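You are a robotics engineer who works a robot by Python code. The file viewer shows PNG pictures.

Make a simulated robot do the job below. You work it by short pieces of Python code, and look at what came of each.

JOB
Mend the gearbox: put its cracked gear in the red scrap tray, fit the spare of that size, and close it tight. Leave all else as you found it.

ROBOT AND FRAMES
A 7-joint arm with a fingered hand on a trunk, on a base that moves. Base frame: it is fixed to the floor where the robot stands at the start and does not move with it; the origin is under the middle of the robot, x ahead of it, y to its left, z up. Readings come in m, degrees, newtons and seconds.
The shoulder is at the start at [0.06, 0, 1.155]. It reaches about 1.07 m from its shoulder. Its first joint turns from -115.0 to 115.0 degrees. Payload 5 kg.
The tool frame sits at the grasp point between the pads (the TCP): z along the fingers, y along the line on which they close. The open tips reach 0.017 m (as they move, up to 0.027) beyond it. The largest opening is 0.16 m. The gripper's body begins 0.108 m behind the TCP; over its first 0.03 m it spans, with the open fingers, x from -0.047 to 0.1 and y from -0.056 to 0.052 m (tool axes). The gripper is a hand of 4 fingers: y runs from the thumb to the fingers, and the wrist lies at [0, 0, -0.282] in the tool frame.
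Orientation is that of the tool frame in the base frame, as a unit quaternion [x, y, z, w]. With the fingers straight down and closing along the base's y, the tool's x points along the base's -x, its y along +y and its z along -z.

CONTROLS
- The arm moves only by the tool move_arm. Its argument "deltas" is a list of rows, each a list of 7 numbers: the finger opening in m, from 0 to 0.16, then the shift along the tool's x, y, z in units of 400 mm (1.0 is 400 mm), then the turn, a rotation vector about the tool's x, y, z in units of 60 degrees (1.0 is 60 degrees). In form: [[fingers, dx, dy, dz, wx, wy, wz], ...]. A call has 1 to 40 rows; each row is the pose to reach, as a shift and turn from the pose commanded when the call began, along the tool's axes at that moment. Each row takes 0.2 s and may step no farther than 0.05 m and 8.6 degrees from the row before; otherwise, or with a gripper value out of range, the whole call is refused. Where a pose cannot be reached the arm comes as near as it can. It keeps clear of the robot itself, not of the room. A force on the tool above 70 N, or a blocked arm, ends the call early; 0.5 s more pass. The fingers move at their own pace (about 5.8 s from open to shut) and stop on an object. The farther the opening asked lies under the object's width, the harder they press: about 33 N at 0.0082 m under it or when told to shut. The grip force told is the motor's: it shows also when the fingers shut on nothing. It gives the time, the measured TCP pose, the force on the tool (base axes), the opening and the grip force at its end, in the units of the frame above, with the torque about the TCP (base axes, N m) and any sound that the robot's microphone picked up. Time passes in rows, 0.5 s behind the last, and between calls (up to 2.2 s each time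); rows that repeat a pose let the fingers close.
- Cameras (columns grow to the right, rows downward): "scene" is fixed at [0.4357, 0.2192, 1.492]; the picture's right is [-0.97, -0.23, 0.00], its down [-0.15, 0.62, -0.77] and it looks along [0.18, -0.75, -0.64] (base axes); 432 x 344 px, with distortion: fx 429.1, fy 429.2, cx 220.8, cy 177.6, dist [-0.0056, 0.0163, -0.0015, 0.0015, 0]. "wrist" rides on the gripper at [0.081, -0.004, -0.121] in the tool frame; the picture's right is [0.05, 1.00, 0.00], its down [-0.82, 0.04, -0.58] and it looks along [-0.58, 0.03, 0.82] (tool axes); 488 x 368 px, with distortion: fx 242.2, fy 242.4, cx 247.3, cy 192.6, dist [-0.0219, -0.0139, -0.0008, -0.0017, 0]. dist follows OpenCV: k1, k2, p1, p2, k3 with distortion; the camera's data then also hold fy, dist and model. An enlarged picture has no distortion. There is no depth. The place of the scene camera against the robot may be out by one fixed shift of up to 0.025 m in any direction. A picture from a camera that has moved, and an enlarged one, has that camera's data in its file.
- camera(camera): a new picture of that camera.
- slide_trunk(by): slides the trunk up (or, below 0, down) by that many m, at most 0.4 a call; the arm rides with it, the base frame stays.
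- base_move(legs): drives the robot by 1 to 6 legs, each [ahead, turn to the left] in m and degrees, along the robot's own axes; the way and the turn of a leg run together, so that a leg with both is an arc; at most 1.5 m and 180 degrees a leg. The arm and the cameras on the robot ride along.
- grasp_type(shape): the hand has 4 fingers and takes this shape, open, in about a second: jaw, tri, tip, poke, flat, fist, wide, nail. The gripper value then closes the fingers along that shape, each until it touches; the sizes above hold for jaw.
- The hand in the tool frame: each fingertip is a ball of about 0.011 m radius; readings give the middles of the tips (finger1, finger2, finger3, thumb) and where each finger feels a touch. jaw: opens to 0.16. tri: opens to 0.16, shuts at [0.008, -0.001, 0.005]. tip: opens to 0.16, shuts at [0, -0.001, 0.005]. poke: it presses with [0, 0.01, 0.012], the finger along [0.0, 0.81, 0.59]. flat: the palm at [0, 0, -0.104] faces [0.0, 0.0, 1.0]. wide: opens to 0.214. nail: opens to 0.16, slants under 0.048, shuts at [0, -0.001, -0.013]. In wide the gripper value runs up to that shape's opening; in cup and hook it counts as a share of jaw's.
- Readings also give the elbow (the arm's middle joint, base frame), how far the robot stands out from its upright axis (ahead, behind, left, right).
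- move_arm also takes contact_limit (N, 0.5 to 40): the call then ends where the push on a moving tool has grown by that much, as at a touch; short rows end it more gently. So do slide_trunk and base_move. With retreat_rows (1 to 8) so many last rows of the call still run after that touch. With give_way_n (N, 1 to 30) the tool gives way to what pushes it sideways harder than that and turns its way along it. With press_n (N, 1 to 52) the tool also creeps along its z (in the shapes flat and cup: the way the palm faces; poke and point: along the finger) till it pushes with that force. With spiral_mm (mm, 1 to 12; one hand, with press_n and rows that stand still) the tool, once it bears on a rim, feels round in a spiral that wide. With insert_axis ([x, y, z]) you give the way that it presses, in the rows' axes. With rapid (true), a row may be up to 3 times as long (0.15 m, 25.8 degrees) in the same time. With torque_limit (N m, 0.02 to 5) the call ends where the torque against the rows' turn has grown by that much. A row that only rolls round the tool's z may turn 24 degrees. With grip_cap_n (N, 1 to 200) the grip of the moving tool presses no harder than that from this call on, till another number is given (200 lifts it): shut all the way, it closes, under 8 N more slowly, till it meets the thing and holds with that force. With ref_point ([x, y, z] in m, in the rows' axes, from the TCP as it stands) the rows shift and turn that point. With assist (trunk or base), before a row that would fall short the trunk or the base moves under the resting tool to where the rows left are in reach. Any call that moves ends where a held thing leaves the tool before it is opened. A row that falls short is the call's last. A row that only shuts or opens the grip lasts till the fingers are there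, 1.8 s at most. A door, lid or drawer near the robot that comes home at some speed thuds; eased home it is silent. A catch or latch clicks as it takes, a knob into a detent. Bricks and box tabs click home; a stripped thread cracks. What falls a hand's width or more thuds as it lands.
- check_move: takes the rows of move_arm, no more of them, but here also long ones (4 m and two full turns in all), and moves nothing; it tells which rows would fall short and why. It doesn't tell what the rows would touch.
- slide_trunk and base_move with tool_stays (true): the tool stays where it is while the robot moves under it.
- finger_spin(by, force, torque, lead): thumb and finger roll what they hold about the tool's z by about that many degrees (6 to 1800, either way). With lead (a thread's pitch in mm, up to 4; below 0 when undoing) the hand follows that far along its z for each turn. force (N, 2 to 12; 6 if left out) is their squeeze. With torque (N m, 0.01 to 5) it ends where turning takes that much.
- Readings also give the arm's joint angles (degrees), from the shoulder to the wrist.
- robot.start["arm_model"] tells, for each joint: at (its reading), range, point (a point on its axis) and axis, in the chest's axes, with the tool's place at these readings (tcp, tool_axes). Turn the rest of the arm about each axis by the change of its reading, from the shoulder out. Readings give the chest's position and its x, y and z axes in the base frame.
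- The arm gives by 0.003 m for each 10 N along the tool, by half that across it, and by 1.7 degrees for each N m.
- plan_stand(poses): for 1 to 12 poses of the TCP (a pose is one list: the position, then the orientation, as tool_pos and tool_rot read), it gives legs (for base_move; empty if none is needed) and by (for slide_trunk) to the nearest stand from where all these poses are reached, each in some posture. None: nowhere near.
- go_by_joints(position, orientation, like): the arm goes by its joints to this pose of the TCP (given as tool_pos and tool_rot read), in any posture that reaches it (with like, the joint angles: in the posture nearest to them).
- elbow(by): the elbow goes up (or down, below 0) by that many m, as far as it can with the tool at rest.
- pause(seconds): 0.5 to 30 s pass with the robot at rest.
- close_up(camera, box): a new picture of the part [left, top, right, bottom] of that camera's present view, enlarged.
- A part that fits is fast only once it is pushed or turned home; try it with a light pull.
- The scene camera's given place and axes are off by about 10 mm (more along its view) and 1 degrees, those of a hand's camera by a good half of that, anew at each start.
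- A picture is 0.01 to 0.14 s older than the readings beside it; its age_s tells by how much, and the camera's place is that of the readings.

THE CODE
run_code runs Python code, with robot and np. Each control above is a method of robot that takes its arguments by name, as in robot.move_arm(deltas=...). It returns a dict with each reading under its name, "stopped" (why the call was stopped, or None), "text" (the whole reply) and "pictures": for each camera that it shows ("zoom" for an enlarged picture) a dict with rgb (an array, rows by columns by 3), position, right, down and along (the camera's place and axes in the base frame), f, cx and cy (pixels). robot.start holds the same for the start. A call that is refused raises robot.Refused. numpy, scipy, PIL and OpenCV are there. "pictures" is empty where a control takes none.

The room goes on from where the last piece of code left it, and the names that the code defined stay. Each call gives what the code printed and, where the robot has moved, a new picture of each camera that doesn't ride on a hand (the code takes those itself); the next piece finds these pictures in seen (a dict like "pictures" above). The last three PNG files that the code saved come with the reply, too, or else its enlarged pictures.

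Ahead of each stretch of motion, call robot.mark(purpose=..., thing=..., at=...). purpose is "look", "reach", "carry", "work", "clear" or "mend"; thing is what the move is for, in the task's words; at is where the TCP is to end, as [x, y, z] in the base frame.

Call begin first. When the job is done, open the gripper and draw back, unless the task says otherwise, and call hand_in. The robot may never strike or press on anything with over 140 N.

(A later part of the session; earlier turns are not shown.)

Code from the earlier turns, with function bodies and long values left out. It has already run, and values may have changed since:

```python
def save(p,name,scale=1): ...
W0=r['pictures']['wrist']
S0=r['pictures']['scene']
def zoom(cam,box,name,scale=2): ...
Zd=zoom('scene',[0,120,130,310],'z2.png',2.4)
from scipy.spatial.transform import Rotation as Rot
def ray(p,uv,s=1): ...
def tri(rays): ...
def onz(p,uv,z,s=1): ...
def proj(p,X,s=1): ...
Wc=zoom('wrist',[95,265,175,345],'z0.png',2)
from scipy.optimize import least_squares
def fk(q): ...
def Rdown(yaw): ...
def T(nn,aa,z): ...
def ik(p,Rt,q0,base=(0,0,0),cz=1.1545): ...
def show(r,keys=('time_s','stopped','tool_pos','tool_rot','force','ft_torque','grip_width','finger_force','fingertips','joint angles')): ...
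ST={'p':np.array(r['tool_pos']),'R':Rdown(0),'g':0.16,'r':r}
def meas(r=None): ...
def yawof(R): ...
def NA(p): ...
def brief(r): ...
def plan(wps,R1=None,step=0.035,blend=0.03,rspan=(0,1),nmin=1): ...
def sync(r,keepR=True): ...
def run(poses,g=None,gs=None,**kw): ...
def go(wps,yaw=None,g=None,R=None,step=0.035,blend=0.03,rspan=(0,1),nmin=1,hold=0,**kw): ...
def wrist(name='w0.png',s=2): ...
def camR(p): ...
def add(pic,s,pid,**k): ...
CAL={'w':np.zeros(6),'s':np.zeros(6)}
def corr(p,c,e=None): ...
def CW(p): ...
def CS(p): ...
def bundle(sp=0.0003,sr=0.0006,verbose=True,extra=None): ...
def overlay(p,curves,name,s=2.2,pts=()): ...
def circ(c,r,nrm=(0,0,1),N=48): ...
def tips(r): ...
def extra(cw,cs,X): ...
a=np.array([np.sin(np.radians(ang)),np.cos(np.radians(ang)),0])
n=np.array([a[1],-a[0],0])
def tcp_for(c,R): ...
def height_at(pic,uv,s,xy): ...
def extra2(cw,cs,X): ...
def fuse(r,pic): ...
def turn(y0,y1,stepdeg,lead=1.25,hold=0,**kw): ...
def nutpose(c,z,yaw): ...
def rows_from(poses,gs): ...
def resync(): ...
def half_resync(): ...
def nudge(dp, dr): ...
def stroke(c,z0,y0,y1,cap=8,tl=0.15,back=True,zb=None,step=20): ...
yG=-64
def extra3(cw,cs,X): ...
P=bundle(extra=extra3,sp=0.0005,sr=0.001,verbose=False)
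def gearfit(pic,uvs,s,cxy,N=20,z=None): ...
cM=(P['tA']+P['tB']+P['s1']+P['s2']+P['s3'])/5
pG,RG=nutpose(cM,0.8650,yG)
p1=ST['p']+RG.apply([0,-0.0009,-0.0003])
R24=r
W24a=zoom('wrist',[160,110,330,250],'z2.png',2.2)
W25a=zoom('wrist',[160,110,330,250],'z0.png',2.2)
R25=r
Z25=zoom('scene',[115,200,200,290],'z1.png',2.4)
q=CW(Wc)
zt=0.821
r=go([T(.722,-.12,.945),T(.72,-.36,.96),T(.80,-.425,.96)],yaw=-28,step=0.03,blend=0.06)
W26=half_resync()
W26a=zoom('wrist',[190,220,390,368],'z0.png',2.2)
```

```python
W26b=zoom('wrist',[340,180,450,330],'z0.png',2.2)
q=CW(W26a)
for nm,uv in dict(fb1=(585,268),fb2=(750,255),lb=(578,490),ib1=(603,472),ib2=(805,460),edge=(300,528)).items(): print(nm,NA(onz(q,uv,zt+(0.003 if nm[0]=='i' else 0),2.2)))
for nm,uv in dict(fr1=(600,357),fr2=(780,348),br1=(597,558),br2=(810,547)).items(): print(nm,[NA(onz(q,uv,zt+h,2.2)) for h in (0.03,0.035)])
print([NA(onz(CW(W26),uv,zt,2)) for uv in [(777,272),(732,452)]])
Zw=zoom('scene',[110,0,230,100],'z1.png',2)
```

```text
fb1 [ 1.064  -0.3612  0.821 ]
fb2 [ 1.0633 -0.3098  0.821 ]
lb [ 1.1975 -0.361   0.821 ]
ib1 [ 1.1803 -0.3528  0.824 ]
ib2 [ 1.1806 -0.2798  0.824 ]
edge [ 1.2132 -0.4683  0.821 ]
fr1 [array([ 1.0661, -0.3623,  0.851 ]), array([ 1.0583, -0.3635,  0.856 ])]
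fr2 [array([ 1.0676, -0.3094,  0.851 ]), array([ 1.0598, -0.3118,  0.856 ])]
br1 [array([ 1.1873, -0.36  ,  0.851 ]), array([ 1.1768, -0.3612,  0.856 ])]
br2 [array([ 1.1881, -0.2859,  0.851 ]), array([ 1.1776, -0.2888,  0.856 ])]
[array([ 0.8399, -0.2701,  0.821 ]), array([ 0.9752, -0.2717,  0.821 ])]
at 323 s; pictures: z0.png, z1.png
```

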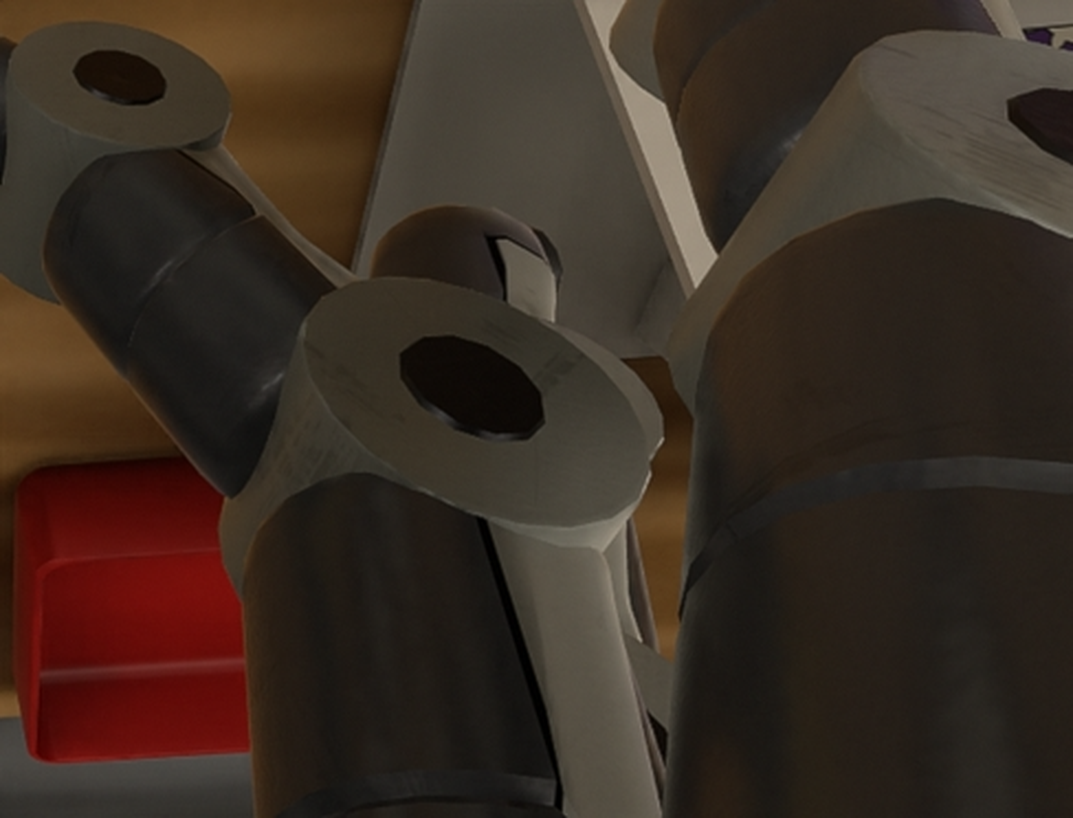

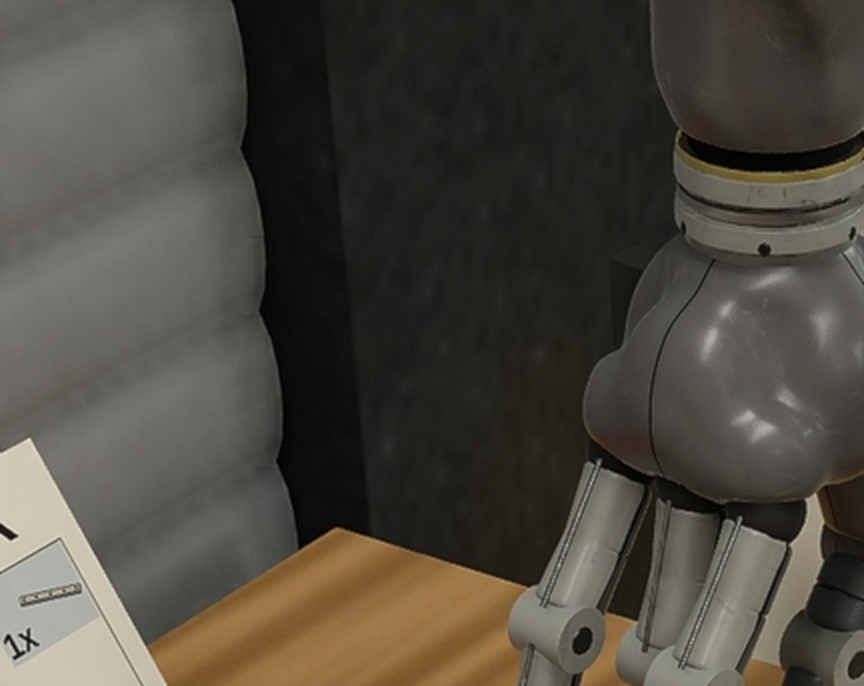

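```python
o,d=ray(CW(W26b),(640,358),2.2);print(NA(onz(CW(W26b),(640,358),zt,2.2)),NA(o+d*(-0.271-o@a)/(d@a)))
HS=[((0.085,0,-0.125),0.025),((0.05,0,-0.14),0.02),((0,0,-0.135),0.058),((0,0,-0.2),0.04),((0,-0.07,-0.055),0.022),((0,-0.05,-0.09),0.02),((0,-0.045,-0.02),0.016),((0,0.045,-0.018),0.014),((0,0.07,-0.045),0.015)]
for sx in (-.03,.03): HS+=[((sx,0.095,0.005),0.014),((sx,0.125,-0.015),0.014),((sx,0.095,-0.055),0.015),((sx,0.06,-0.1),0.015)]
HC=np.array([h[0] for h in HS]);HR=np.array([h[1] for h in HS])
from scipy.spatial import cKDTree
g=[]
for z in np.arange(0.82,1.0901,0.005):
    t=(z-0.82)/0.27
    for nn in np.arange(0.832+t*0.148,1.015-t*0.025,0.005):
        g.append((nn,-0.271,z))
    for aa in np.arange(-0.27,0.15,0.01): g+=[(0.832+t*0.148,aa,z),(1.015-t*0.025,aa,z)]
SG=cKDTree(np.array([T(*x) for x in g]))
BASE=(0.1237,-0.3774,-15.5)
def armpts(qq,cz=1.1544):
    _,_,Pj=fk(qq);Pj=Rot.from_euler('z',BASE[2],degrees=True).apply(Pj)+[BASE[0],BASE[1],cz]
    return np.vstack([np.linspace(Pj[i],Pj[i+1],8) for i in (4,5)])
def clear(p,R):
    X=p+R.apply(HC);return (SG.query(X)[0]-HR).min(),(1.25-X@n-HR).min()
def Rlean(yaw,tilt,az): # wrist leans toward -n turned by az toward -a
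    l=-n*np.cos(np.radians(az))-a*np.sin(np.radians(az));return Rot.from_rotvec(np.cross([0,0,1],l)*np.radians(tilt))*Rdown(yaw)
qc=np.array(r['joint angles']);res=[]
for tilt,az in ((10,20),(12,35),(15,45),(18,50),(20,55),(15,30)):
    for yaw in (-30,-50,-65,-80,-95):
        R=Rlean(yaw,tilt,az);gc=T(1.118,-.308,0.824+0.033*np.sin(np.radians(tilt)));p=gc-R.apply([0,-.001,0.029])
        qq,e=ik(p,R,qc,BASE);ca=(SG.query(armpts(qq))[0]-0.045).min()
        print(tilt,az,yaw,np.array([*clear(p,R),ca]).round(3),qq.round(0),round(e,1))
```

```text
[ 1.0316 -0.1827  0.821 ] [ 0.914  -0.271   0.9165]
10 20 -30 [0.004 0.072 0.042] [   4.   75.   -0.   32.  -17.   75. -101.] 0.0
10 20 -50 [-0.004  0.035  0.042] [  4.  75.  -0.  32. -17.  75. -82.] 0.0
10 20 -65 [0.01  0.015 0.043] [  4.  76.  -0.  31. -17.  75. -67.] 0.0
10 20 -80 [0.028 0.002 0.043] [  4.  76.  -0.  31. -17.  75. -52.] 0.0
10 20 -95 [ 0.044 -0.003  0.043] [  4.  76.   0.  31. -17.  75. -37.] 0.0
12 35 -30 [0.013 0.073 0.054] [   5.   75.   -0.   33.  -12.   74. -104.] 0.0
12 35 -50 [-0.003  0.036  0.054] [  5.  75.   0.  33. -13.  74. -84.] 0.0
12 35 -65 [0.009 0.016 0.054] [  5.  75.  -0.  33. -13.  74. -69.] 0.0
12 35 -80 [0.027 0.003 0.054] [  5.  75.  -0.  33. -13.  74. -54.] 0.0
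12 35 -95 [ 0.048 -0.002  0.054] [  5.  75.   0.  33. -13.  74. -39.] 0.0
15 45 -30 [0.022 0.074 0.067] [   6.   74.   -0.   35.   -7.   72. -107.] 0.0
15 45 -50 [0.002 0.038 0.067] [  6.  74.  -0.  35.  -7.  72. -87.] 0.0
15 45 -65 [0.007 0.017 0.067] [  6.  74.  -0.  35.  -7.  72. -72.] 0.0
15 45 -80 [0.025 0.004 0.067] [  6.  74.  -0.  35.  -7.  73. -57.] 0.0
15 45 -95 [ 0.046 -0.001  0.067] [  6.  74.  -0.  35.  -7.  73. -42.] 0.0
18 50 -30 [0.029 0.076 0.077] [   8.   73.   -0.   38.   -2.   70. -110.] 0.0
18 50 -50 [0.007 0.039 0.077] [  8.  73.  -0.  38.  -3.  71. -90.] 0.0
18 50 -65 [0.007 0.018 0.077] [  8.  73.   0.  37.  -3.  71. -75.] 0.0
18 50 -80 [0.023 0.005 0.078] [  8.  73.   0.  37.  -3.  71. -60.] 0.0
18 50 -95 [ 0.043 -0.     0.078] [  8.  73.   0.  37.  -3.  71. -45.] 0.0
20 55 -30 [0.036 0.076 0.085] [   9.   74.   -0.   36.   -0.   72. -113.] 0.0
20 55 -50 [0.013 0.039 0.085] [  9.  74.   0.  36.  -0.  72. -93.] 0.0
20 55 -65 [0.011 0.018 0.086] [  9.  74.   0.  36.  -0.  72. -78.] 0.0
20 55 -80 [0.023 0.005 0.086] [  9.  74.   0.  36.  -0.  72. -63.] 0.0
20 55 -95 [ 0.044 -0.     0.086] [  9.  74.   0.  36.  -0.  73. -48.] 0.0
15 30 -30 [0.013 0.076 0.053] [   5.   70.    0.   44.   -7.   64. -103.] 0.0
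15 30 -50 [-0.008  0.04   0.053] [  5.  70.   0.  44.  -7.  64. -83.] 0.0
15 30 -65 [0.001 0.019 0.054] [  5.  70.  -0.  43.  -7.  64. -68.] 0.0
15 30 -80 [0.019 0.006 0.054] [  5.  70.  -0.  43.  -8.  64. -53.] 0.0
15 30 -95 [0.04  0.002 0.054] [  5.  70.   0.  43.  -8.  64. -38.] 0.0
at 323 s; pictures: none, as the robot has not moved
```

```python
g=[]
for z in np.arange(0.82,1.0901,0.005):
    t=(z-0.82)/0.27
    for nn in np.arange(0.832+t*0.148,1.035-t*0.045,0.005): g.append((nn,-0.271,z))
    for aa in np.arange(-0.27,0.15,0.01): g+=[(0.832+t*0.148,aa,z),(1.035-t*0.045,aa,z)]
SG=cKDTree(np.array([T(*x) for x in g]))
nudge([1.2,-0.2,0.3],[0,0,0])
RT=Rlean(-16,16,48);pT=T(1.120,-.308,0.824+0.033*np.sin(np.radians(16)))-RT.apply([0,-.001,0.029]);print(NA(pT))
ps=plan([T(1.10,-.43,.955),pT+[0,0,0.065]],RT,step=0.025,blend=0.05,rspan=(0,0.75))
qq=qc;cl=[]
for p,R in ps:
    qq,e=ik(p,R,qq,BASE);cl.append([clear(p,R)[0],(SG.query(armpts(qq))[0]-0.045).min(),qq[3],e])
print(np.array(cl).round(3).T)
ck=robot.check_move(deltas=rows_from(ps,[0]*len(ps)));print(ck['text'])
if np.array(cl)[:,:2].min()>0.022 and 'would fall short' not in ck['text'].split('\n')[0].replace('would fall short: none',''):
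    robot.mark(purpose='carry',thing='cracked gear',at=pT.tolist())
    r=run(ps);R27=r;print(r['elbow'],r['chest position'])
    W27=half_resync();save(W27,'w0.png',2)
```

```text
[ 1.1146 -0.313   0.8612]
[[  0.052   0.046   0.038   0.028   0.022   0.021   0.022   0.017   0.019   0.02    0.021   0.022   0.028   0.036   0.04    0.043   0.044   0.045
    0.046   0.047   0.045]
 [  0.203   0.199   0.192   0.183   0.173   0.165   0.159   0.155   0.154   0.154   0.157   0.161   0.167   0.166   0.155   0.136   0.116   0.101
    0.091   0.085   0.083]
 [107.234 105.847 103.495 100.111  95.91   91.488  86.83   81.885  76.588  70.843  64.503  57.319  48.923  40.097  34.385  33.125  33.8    33.924
   33.77   33.58   33.5  ]
 [  0.      0.      0.      0.      0.      0.      0.      0.      0.      0.      0.      0.      0.      0.      0.      0.      0.      0.
    0.      0.      0.   ]]
every row is in reach
fingertips at the last pose, as now bent (base frame): [[0.956, -0.547, 0.934], [0.965, -0.63, 0.924], [1.012, -0.565, 0.946], [0.955, -0.667, 0.918]]
at 323 s; pictures: scene
```

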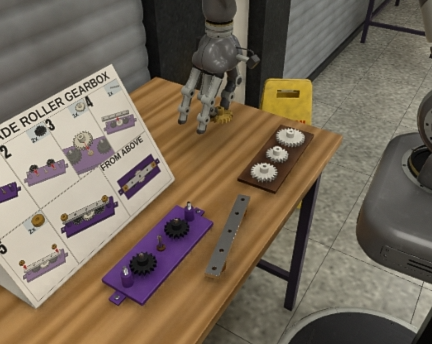

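```python
ps=plan([T(1.10,-.445,.955),pT+[0,0,0.065]],RT,step=0.025,blend=0.05,rspan=(0,0.75))
print(min(clear(p,R)[0] for p,R in ps))
ck=robot.check_move(deltas=rows_from(ps,[0]*len(ps)));print(ck['text'])
if 'every row is in reach' in ck['text']:
    robot.mark(purpose='carry',thing='cracked gear',at=pT.tolist())
    r=run(ps);R27=r;print(r['elbow'],r['chest position'])
    W27=half_resync();save(W27,'w0.png',2)
```

```text
0.024779512993857396
every row is in reach
fingertips at the last pose, as now bent (base frame): [[0.956, -0.547, 0.934], [0.965, -0.63, 0.924], [1.012, -0.565, 0.946], [0.955, -0.667, 0.918]]
t 327.1 stop: None | p [ 0.958  -0.6479  0.9257] na [ 1.1133 -0.3134] yaw -14.7 z [ 0.243  0.136 -0.96 ] F [-0.2, 0.5, 0.6] T [-0.01, 0.01, 0.0] w 0.0165 ff 10.0
    {'fingertips': [[0.0305, 0.0952, 0.005], [0.0001, 0.017, 0.0061], [-0.0302, 0.0937, 0.0052], [-0.0001, -0.022, 0.004]], 'touch': [None, [-0.0002, 0.0095, 0.0056], None, [0.0001, -0.0121, 0.0045]], 'joint angles': [13.2, 71.2, 22.1, 33.4, -31.2, 78.9, -116.6], "joints allow a turn about the tool's z of": [300.0, -60.0]}
[0.517, -0.5649, 1.2473] [0.1223, -0.3778, 1.1558]
err [-0.3421  0.1587 -0.4224] [-0.04 -0.21  0.08]
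at 327 s; pictures: scene, w0.png
```

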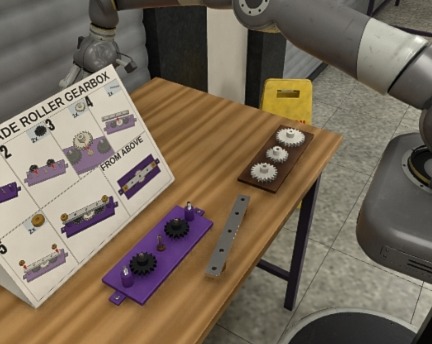

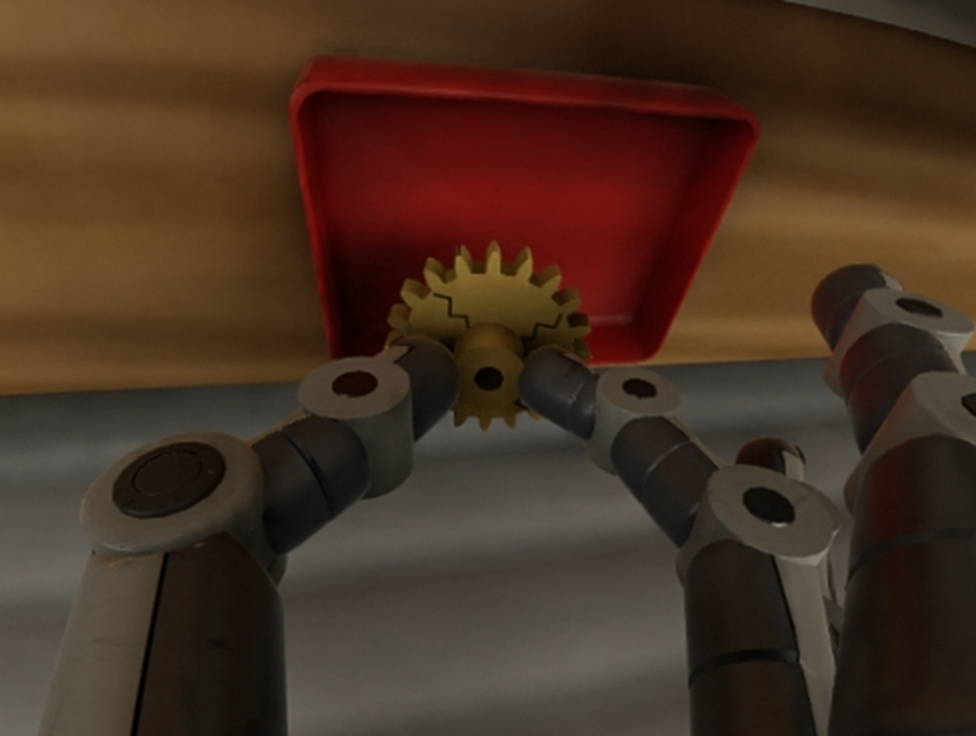

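```python
print([NA(onz(CW(W27),uv,0.851,2)) for uv in [(289,88),(764,120),(654,362),(332,358)]])
pT2=pT+0.005*a+0.003*n
X=pT2+RT.apply(HC)
for x,rad in zip(X,HR): print(NA(x),rad)
print('arm',(SG.query(armpts(np.array(r['joint angles']))-[0,0,0.065])[0]-0.045).min(),clear(pT2,RT))
```

```text
[array([ 1.0624, -0.3651,  0.851 ]), array([ 1.0609, -0.2039,  0.851 ]), array([ 1.182 , -0.2019,  0.851 ]), array([ 1.1695, -0.3652,  0.851 ])]
[ 1.0111 -0.3353  0.9649] 0.025
[ 1.0427 -0.3377  0.9861] 0.02
[ 1.0927 -0.3356  0.9909] 0.058
[ 1.0807 -0.3489  1.0534] 0.04
[ 1.1116 -0.3877  0.9002] 0.022
[ 1.104  -0.3753  0.9378] 0.02
[ 1.1166 -0.3561  0.8715] 0.016
[ 1.1116 -0.2676  0.8873] 0.014
[ 1.1051 -0.2487  0.9182] 0.015
[ 1.1423 -0.2133  0.8809] 0.014
[ 1.1368 -0.1881  0.906 ] 0.014
[ 1.1312 -0.2256  0.9385] 0.015
[ 1.125  -0.2691  0.9749] 0.015
[ 1.0834 -0.2146  0.8693] 0.014
[ 1.078  -0.1893  0.8944] 0.014
[ 1.0724 -0.2269  0.927 ] 0.015
[ 1.0661 -0.2704  0.9633] 0.015
arm 0.07242795989249454 (np.float64(0.03929036202901446), np.float64(0.09371110323205346))
at 327 s; pictures: none, as the robot has not moved
```

```python
ps=plan([pT2+[0,0,0.006]],RT,step=0.012)+[(pT2+[0,0,d],RT) for d in (0.003,0.001,-0.001,-0.003,-0.005)]
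r=run(ps,contact_limit=2.5);R28=r
W28=half_resync();save(W28,'w0.png',2)
```

```text
t 331.2 stop: stopped in row 12: the force on the tool changed by as much as was asked; the commanded pose now lies on the row's line, as far along as the tool got | p [ 0.9641 -0.6435  0.8596] na [ 1.1177 -0.3073] yaw -14.7 z [ 0.243  0.136 -0.96 ] F [0.1, 0.7, 1.5] T [-0.02, -0.02, -0.01] w 0.0165 ff 10.4
    {'fingertips': [[0.0305, 0.0952, 0.005], [0.0001, 0.0178, 0.0076], [-0.0302, 0.0937, 0.0052], [-0.0001, -0.022, 0.004]], 'touch': [None, [-0.0002, 0.0094, 0.0071], None, [0.0021, -0.0147, 0.0077]], 'joint angles': [12.4, 77.0, 22.1, 31.7, -30.2, 73.8, -115.5], "joints allow a turn about the tool's z of": [300.0, -60.0], 'stopped in row 12': "the force on the tool changed by as much as was asked; the commanded pose now lies on the row's line, as far along as the tool got"}
err [0.4971 0.5139 0.7974] [-0.04 -0.21  0.08]
at 331 s; pictures: scene, w0.png
```

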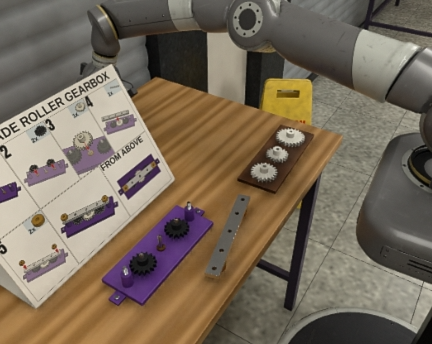

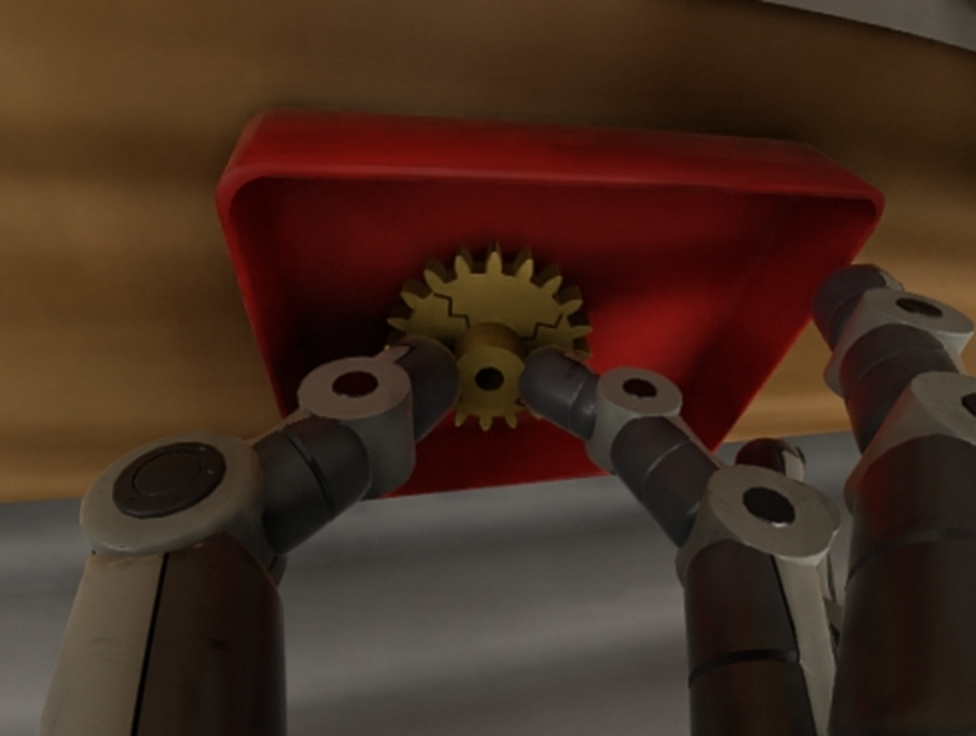

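```python
robot.mark(purpose='clear',thing='cracked gear',at=(ST['p']+[0,0,0.06]).tolist())
ps=[(ST['p'],ST['R'])]*2+plan([ST['p']+[0,0,0.06]-0.005*a],step=0.015)
r=run(ps,g=0.034)
W29=half_resync();save(W29,'w0.png',2)
```

```text
t 334.1 stop: None | p [ 0.9638 -0.6458  0.9205] na [ 1.1181 -0.3095] yaw -14.7 z [ 0.243  0.138 -0.96 ] F [0.3, -0.7, -0.4] T [0.01, -0.04, 0.0] w 0.0333 ff 0.0
    {'fingertips': [[0.0304, 0.1251, -0.0154], [0.0001, 0.0275, 0.0071], [-0.0304, 0.1221, -0.012], [-0.0001, -0.0297, 0.004]], 'joint angles': [12.4, 72.8, 21.4, 30.9, -30.9, 79.7, -117.3], "joints allow a turn about the tool's z of": [300.0, -60.0]}
err [1.4458 2.1128 0.6705] [ 0.08 -0.23  0.08]
at 334 s; pictures: scene, w0.png
```

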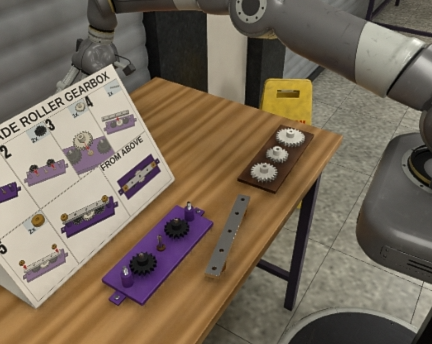

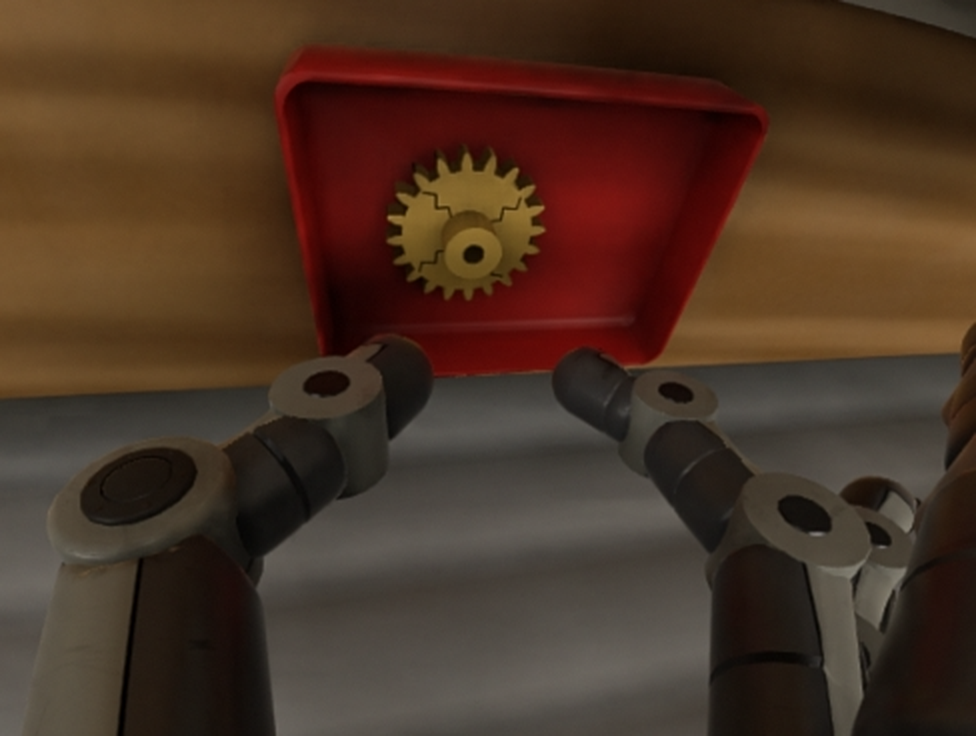

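```python
nudge([0.8,1.2,0.5],[0,0,0])
yS=-69.2;MID=np.array([0.0001,-0.0013,0.0053]);pS,RS=nutpose(P['g20'],0.8592,yS)
ps=plan([T(1.10,-.46,.95),T(.80,-.445,.935),pS+[0,0,0.06],pS+[0,0,0.022]],RS,step=0.03,blend=0.05,rspan=(0.2,0.9))
print(len(ps),np.array([clear(p,R)[0] for p,R in ps]).round(3))
ck=robot.check_move(deltas=rows_from(ps,[0.034]*len(ps)));print(ck['text'])
if 'every row is in reach' in ck['text'] and min(clear(p,R)[0] for p,R in ps)>0.02:
    robot.mark(purpose='reach',thing='spare gear',at=pS.tolist())
    r=run(ps);R30=r
    W30=half_resync();save(W30,'w0.png',2)
    W30a=zoom('wrist',[160,100,330,240],'z0.png',2.2)
    Z30=zoom('scene',[230,115,320,195],'z1.png',2.4)
```

```text
26 [0.046 0.049 0.048 0.046 0.045 0.046 0.055 0.059 0.051 0.046 0.044 0.042 0.041 0.04  0.041 0.048 0.056 0.066 0.076 0.087 0.097 0.106 0.107 0.102
 0.099 0.098]
every row is in reach
fingertips at the last pose, as now bent (base frame): [[0.606, -0.515, 0.895], [0.526, -0.578, 0.872], [0.625, -0.572, 0.892], [0.473, -0.599, 0.875]]
t 339.6 stop: None | p [ 0.5006 -0.5887  0.8793] na [ 0.6605 -0.4012] yaw -69.1 z [ 0.001  0.002 -1.   ] F [-0.4, -0.2, -0.4] T [0.01, -0.02, 0.01] w 0.0336 ff 0.0
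    {'fingertips': [[0.0304, 0.1251, -0.0154], [0.0001, 0.0275, 0.0071], [-0.0304, 0.1221, -0.012], [-0.0001, -0.0297, 0.004]], 'joint angles': [23.5, 21.0, 8.0, 134.5, -14.0, 28.6, -53.6], "joints allow a turn about the tool's z of": [340.0, -160.0]}
err [-1.1819 -3.1667 -1.2427] [ 0.09 -0.07  0.14]
at 340 s; pictures: scene, w0.png, z0.png, z1.png
```

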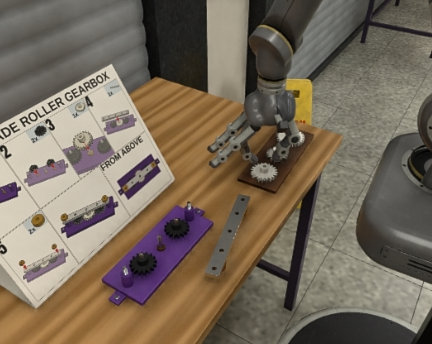

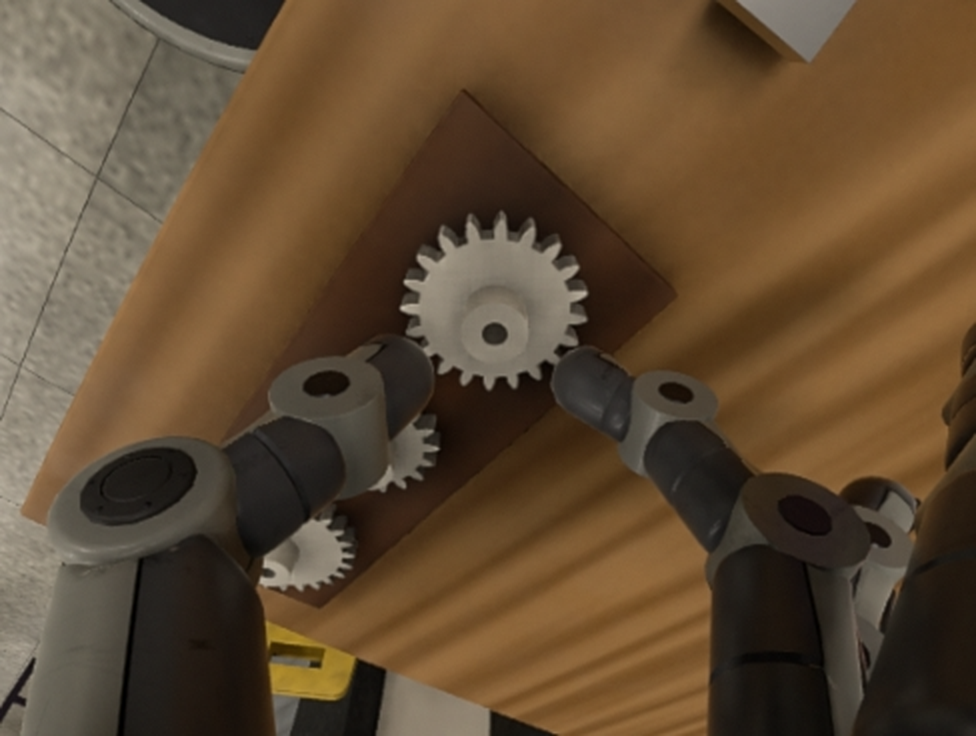

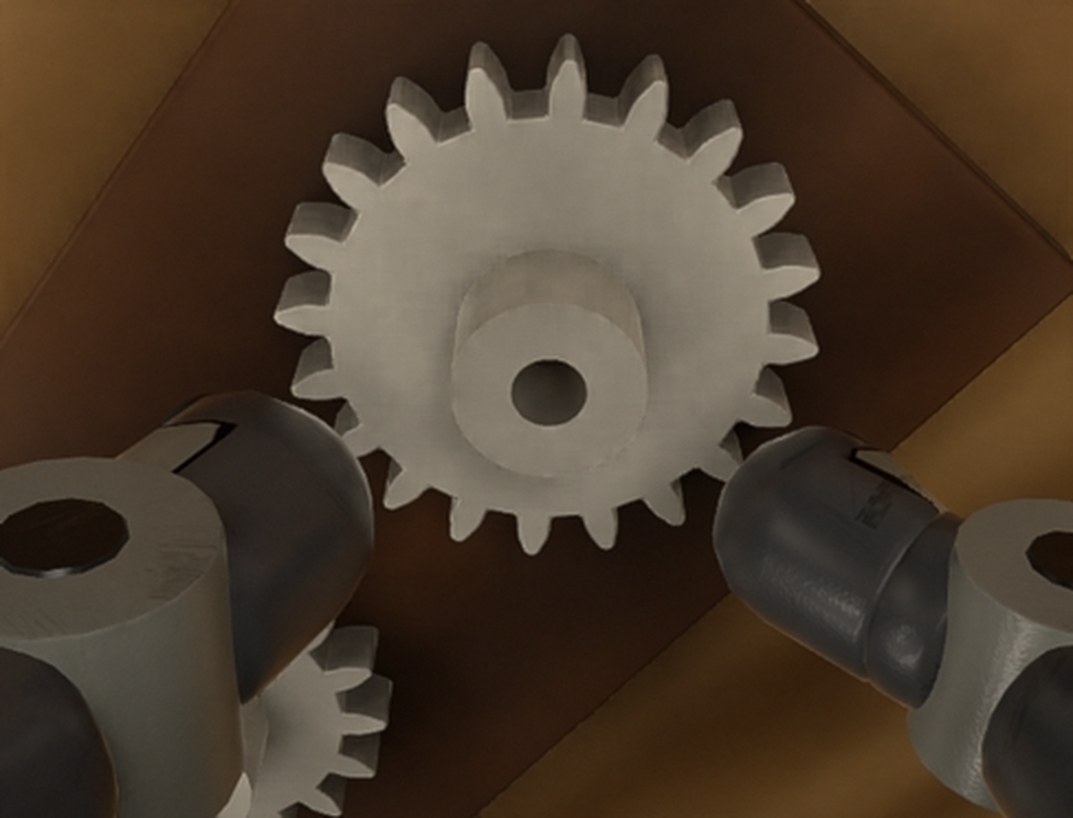

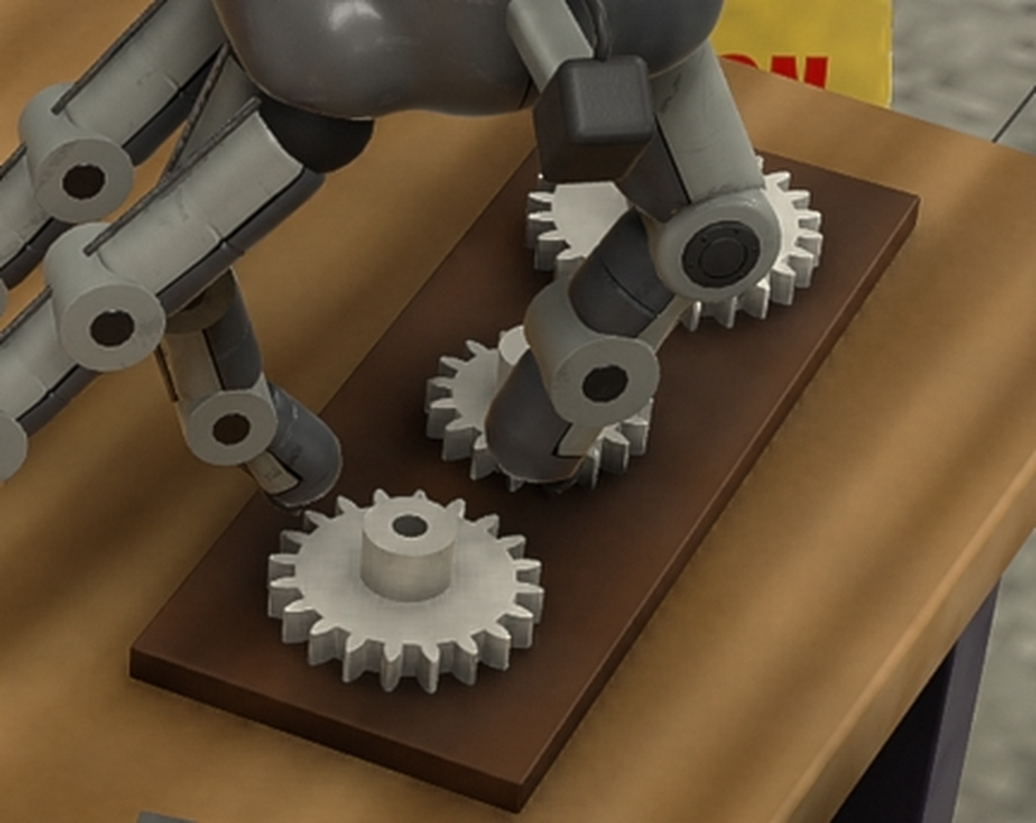

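```python
print(onz(CW(W30a),(549,392.5),0.855,2.2),P['g20'])
nudge([-1.0,-2.6,-0.8],[0,0,0])
ps=plan([pS+[0,0,0.004]],RS,step=0.008)+[(pS+[0,0,d],RS) for d in (0.002,0.0008,-0.0003)]
r=run(ps,contact_limit=2);R31=r
half_resync()
W31a=zoom('wrist',[160,110,330,250],'z0.png',2.2)
```

```text
[ 0.4988 -0.5855  0.855 ] [ 0.5    -0.5861  0.855 ]
t 341.7 stop: stopped in row 6: the force on the tool changed by as much as was asked; the commanded pose now lies on the row's line, as far along as the tool got | p [ 0.5013 -0.5854  0.8578] na [ 0.6601 -0.3978] yaw -69.0 z [ 0.001  0.002 -1.   ] F [0.0, 0.0, 0.5] T [0.01, 0.01, 0.01] w 0.0354 ff 0.0
    {'fingertips': [[0.0304, 0.1251, -0.0154], [-0.0001, 0.0279, 0.0066], [-0.0304, 0.1221, -0.012], [-0.0001, -0.0297, 0.004]], 'joint angles': [22.2, 24.3, 7.1, 134.5, -14.1, 24.9, -51.2], "joints allow a turn about the tool's z of": [330.0, -160.0], 'stopped in row 6': "the force on the tool changed by as much as was asked; the commanded pose now lies on the row's line, as far along as the tool got"}
err [ 0.1261 -0.093  -0.2427] [ 0.09 -0.07  0.23]
at 342 s; pictures: scene, z0.png
```

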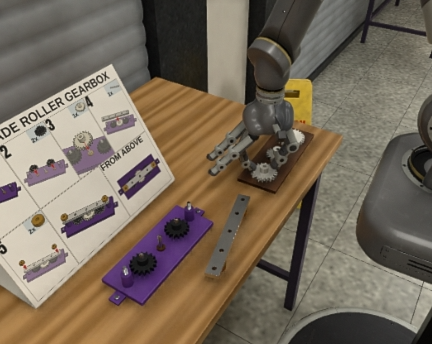

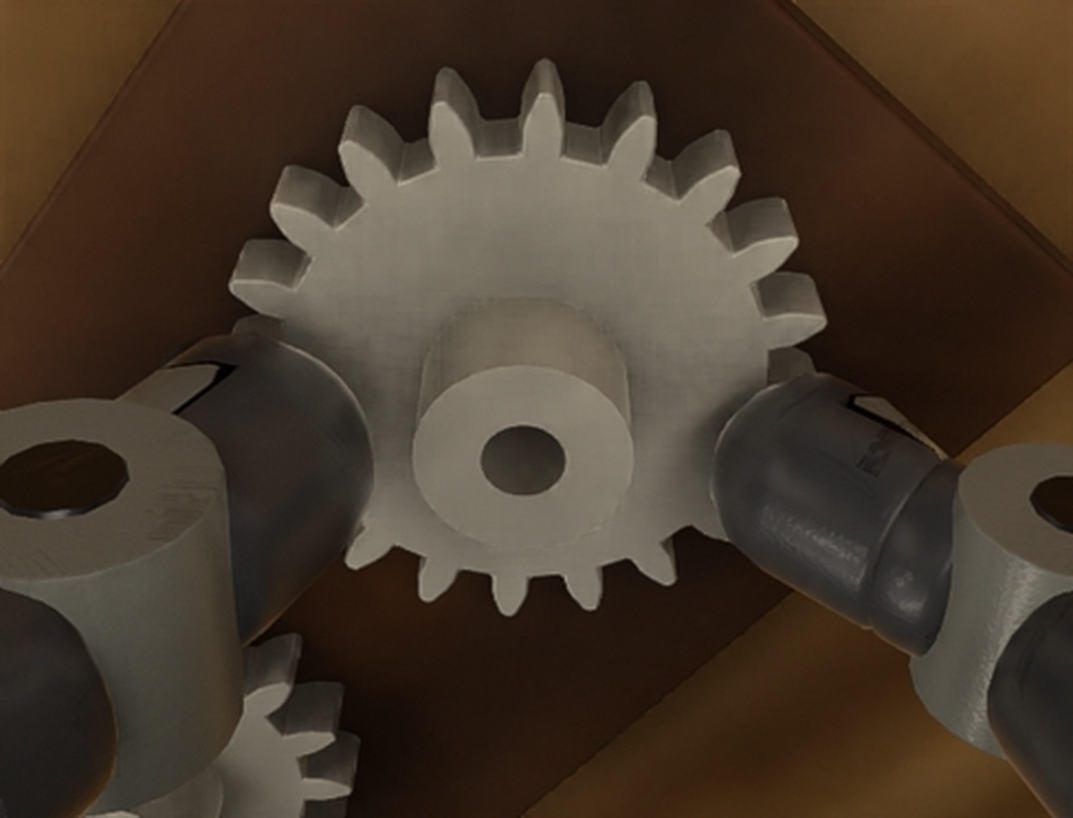

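```python
p1=ST['p']+RS.apply([0.0004,-0.0014,-0.0002])
r=run([(p1,RS)]*3,g=0.0,grip_cap_n=10)
pG,RG=nutpose(cM,0.8650,yG);print(pG,fuse(R24,W24a)[0],fuse(R25,W25a)[0])
if 0.014<r['grip_width']<0.025:
    robot.mark(purpose='carry',thing='spare gear',at=pG.tolist())
    r=go([np.r_[p1[:2],0.935],np.r_[pG[:2],0.94],np.r_[pG[:2],0.9035]],R=RG,step=0.025,blend=0.03)
R32=r;half_resync()
W32a=zoom('wrist',[160,110,330,250],'z0.png',2.2)
Z32=zoom('scene',[115,200,200,290],'z1.png',2.4)
```

```text
t 342.7 stop: None | p [ 0.501  -0.5851  0.859 ] na [ 0.6597 -0.3976] yaw -69.0 z [ 0.001  0.002 -1.   ] F [-0.5, 1.1, 1.4] T [-0.01, 0.01, 0.01] w 0.0198 ff 1.6
    {'mean force': [-0.37, -0.3, 0.1], 'fingertips': [[0.0304, 0.1251, -0.0154], [-0.0001, 0.0198, 0.0053], [-0.0299, 0.1212, -0.0104], [0.001, -0.0221, 0.0047]], 'touch': [None, [0.0005, 0.0111, 0.0054], None, [-0.0002, -0.0141, 0.008]], 'joint angles': [22.1, 24.1, 7.1, 134.7, -14.1, 24.7, -51.2], "joints allow a turn about the tool's z of": [330.0, -160.0]}
[ 0.667  -0.3022  0.865 ] [ 0.6671 -0.3037  0.8643] [ 0.6657 -0.3033  0.9051]
t 347.5 stop: None | p [ 0.666  -0.3003  0.9038] na [ 0.7267 -0.0754] yaw -63.8 z [ 0.004  0.002 -1.   ] F [-0.5, -1.4, -1.1] T [-0.04, 0.01, -0.03] w 0.0198 ff 9.5
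    {'fingertips': [[0.0296, 0.094, 0.0042], [0.0004, 0.0195, 0.0048], [-0.0303, 0.1015, 0.0014], [0.001, -0.0198, 0.0033]], 'touch': [None, [0.0002, 0.0112, 0.0055], None, [0.0001, -0.0103, 0.0051]], 'joint angles': [-12.5, 30.1, 16.2, 113.3, -24.6, 44.3, -16.3], "joints allow a turn about the tool's z of": [290.0, -180.0]}
err [-0.829   1.3484  1.0925] [ 0.13 -0.22  0.24]
at 348 s; pictures: scene, z0.png, z1.png
```

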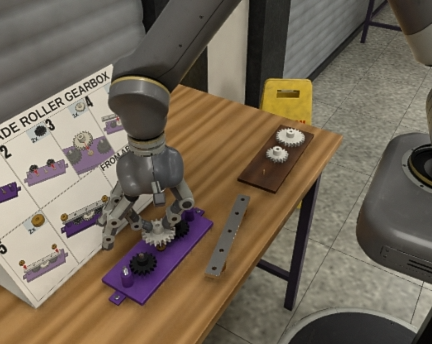

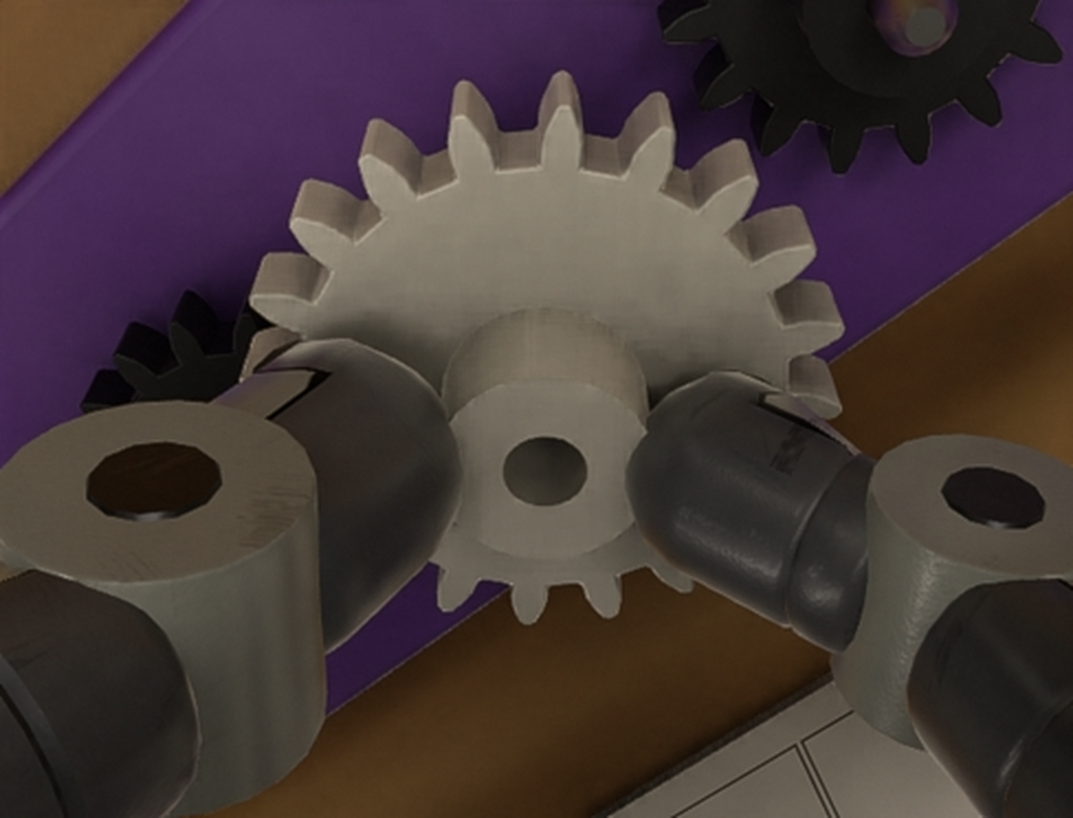

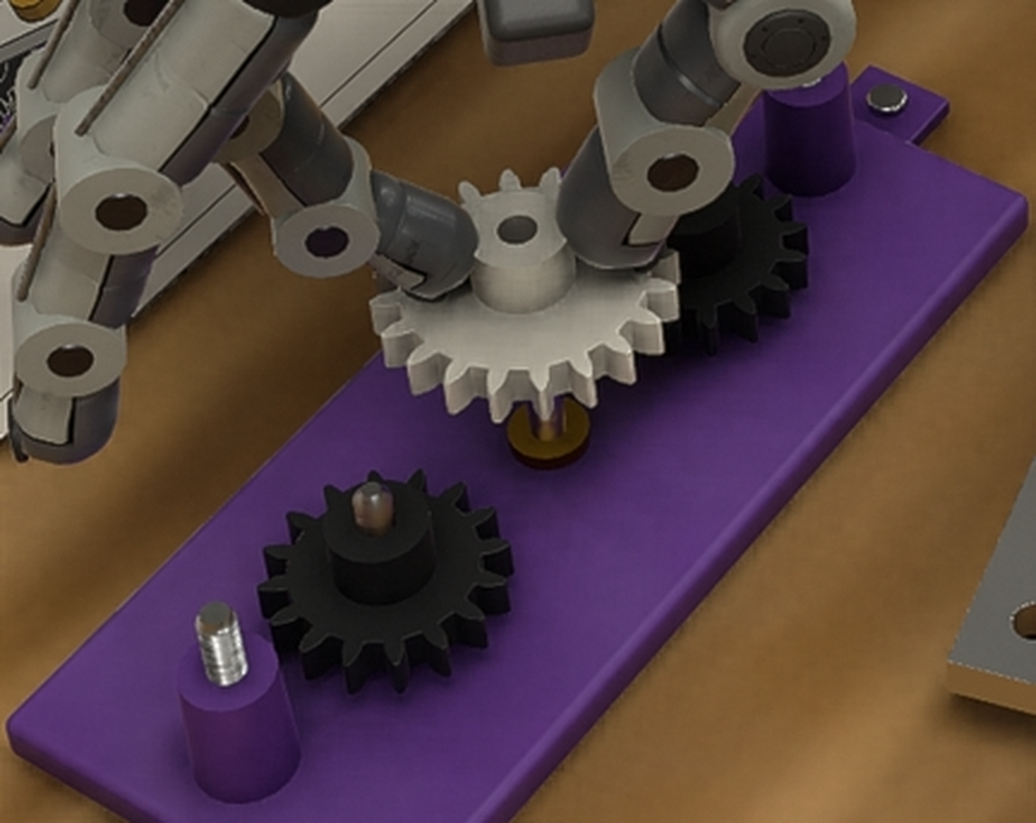

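```python
def fixcam(pic,s,pairs):
    q=CW(pic)
    def f(e): return np.r_[np.concatenate([proj(corr(pic,CAL['w'],e),X,s)[0]-uv for X,uv in pairs]),e[:3]/0.0006,e[3:]/0.001]
    e=least_squares(f,np.zeros(6),x_scale=1e-3).x;return corr(pic,CAL['w'],e)
q=fixcam(W32a,2.2,[(P['s3'],(924,26))]);Xn,e=tri([ray(q,(545,471),2.2),ray(CS(Z32),(517,229),2.4)]);print(Xn,e,(Xn-cM)*1000)
q=fixcam(W25a,2.2,[(P['s3'],(935,17))]);Xo,e=tri([ray(q,(532,465),2.2),ray(CS(Z25),(527.5,229),2.4)]);print(Xo,e,(Xo-cM)*1000)
q=fixcam(W24a,2.2,[(P['s3'],(1047,158))]);print(onz(q,(532,465),0.861,2.2),onz(q,(533,524),0.8705,2.2))
```

```text
[ 0.6667 -0.3017  0.9003] [0.1, 0.1] [ 0.8903  0.9368 26.1205]
[ 0.665  -0.303   0.8994] [0.1, 0.1] [-0.8569 -0.3375 25.2522]
[ 0.6654 -0.3025  0.861 ] [ 0.6656 -0.3026  0.8705]
at 348 s; pictures: none, as the robot has not moved
```

```python
p1=ST['p']+[-0.0012,-0.0009,0]
robot.mark(purpose='work',thing='spare gear',at=[*p1[:2],0.8645])
ps=[(np.r_[p1[:2],z],RG) for z in (0.9015,0.899,0.8965,0.894,0.890,0.885,0.880,0.877,0.875,0.873,0.870,0.867,0.8655,0.864,0.8625,0.861)]
r=run(ps,contact_limit=4);R33=r
half_resync()
W33a=zoom('wrist',[160,110,330,250],'z0.png',2.2)
Z33=zoom('scene',[115,200,200,290],'z1.png',2.4)
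```

```text
t 350.9 stop: None | p [ 0.6656 -0.3034  0.8645] na [ 0.7273 -0.0784] yaw -63.8 z [ 0.003  0.001 -1.   ] F [0.0, -1.7, 3.4] T [-0.02, 0.03, 0.05] w 0.0199 ff 10.1
    {'fingertips': [[0.0296, 0.094, 0.0042], [0.0004, 0.0195, 0.0048], [-0.0303, 0.1015, 0.0014], [0.001, -0.0198, 0.0033]], 'touch': [None, [-0.0003, 0.0119, 0.0052], None, [-0.0001, -0.0121, 0.007]], 'joint angles': [-13.7, 34.5, 14.6, 113.8, -25.0, 38.7, -13.2], "joints allow a turn about the tool's z of": [280.0, -180.0]}
err [-0.6428 -0.0042  3.3317] [ 0.04 -0.16  0.24]
at 351 s; pictures: scene, z0.png, z1.png
```

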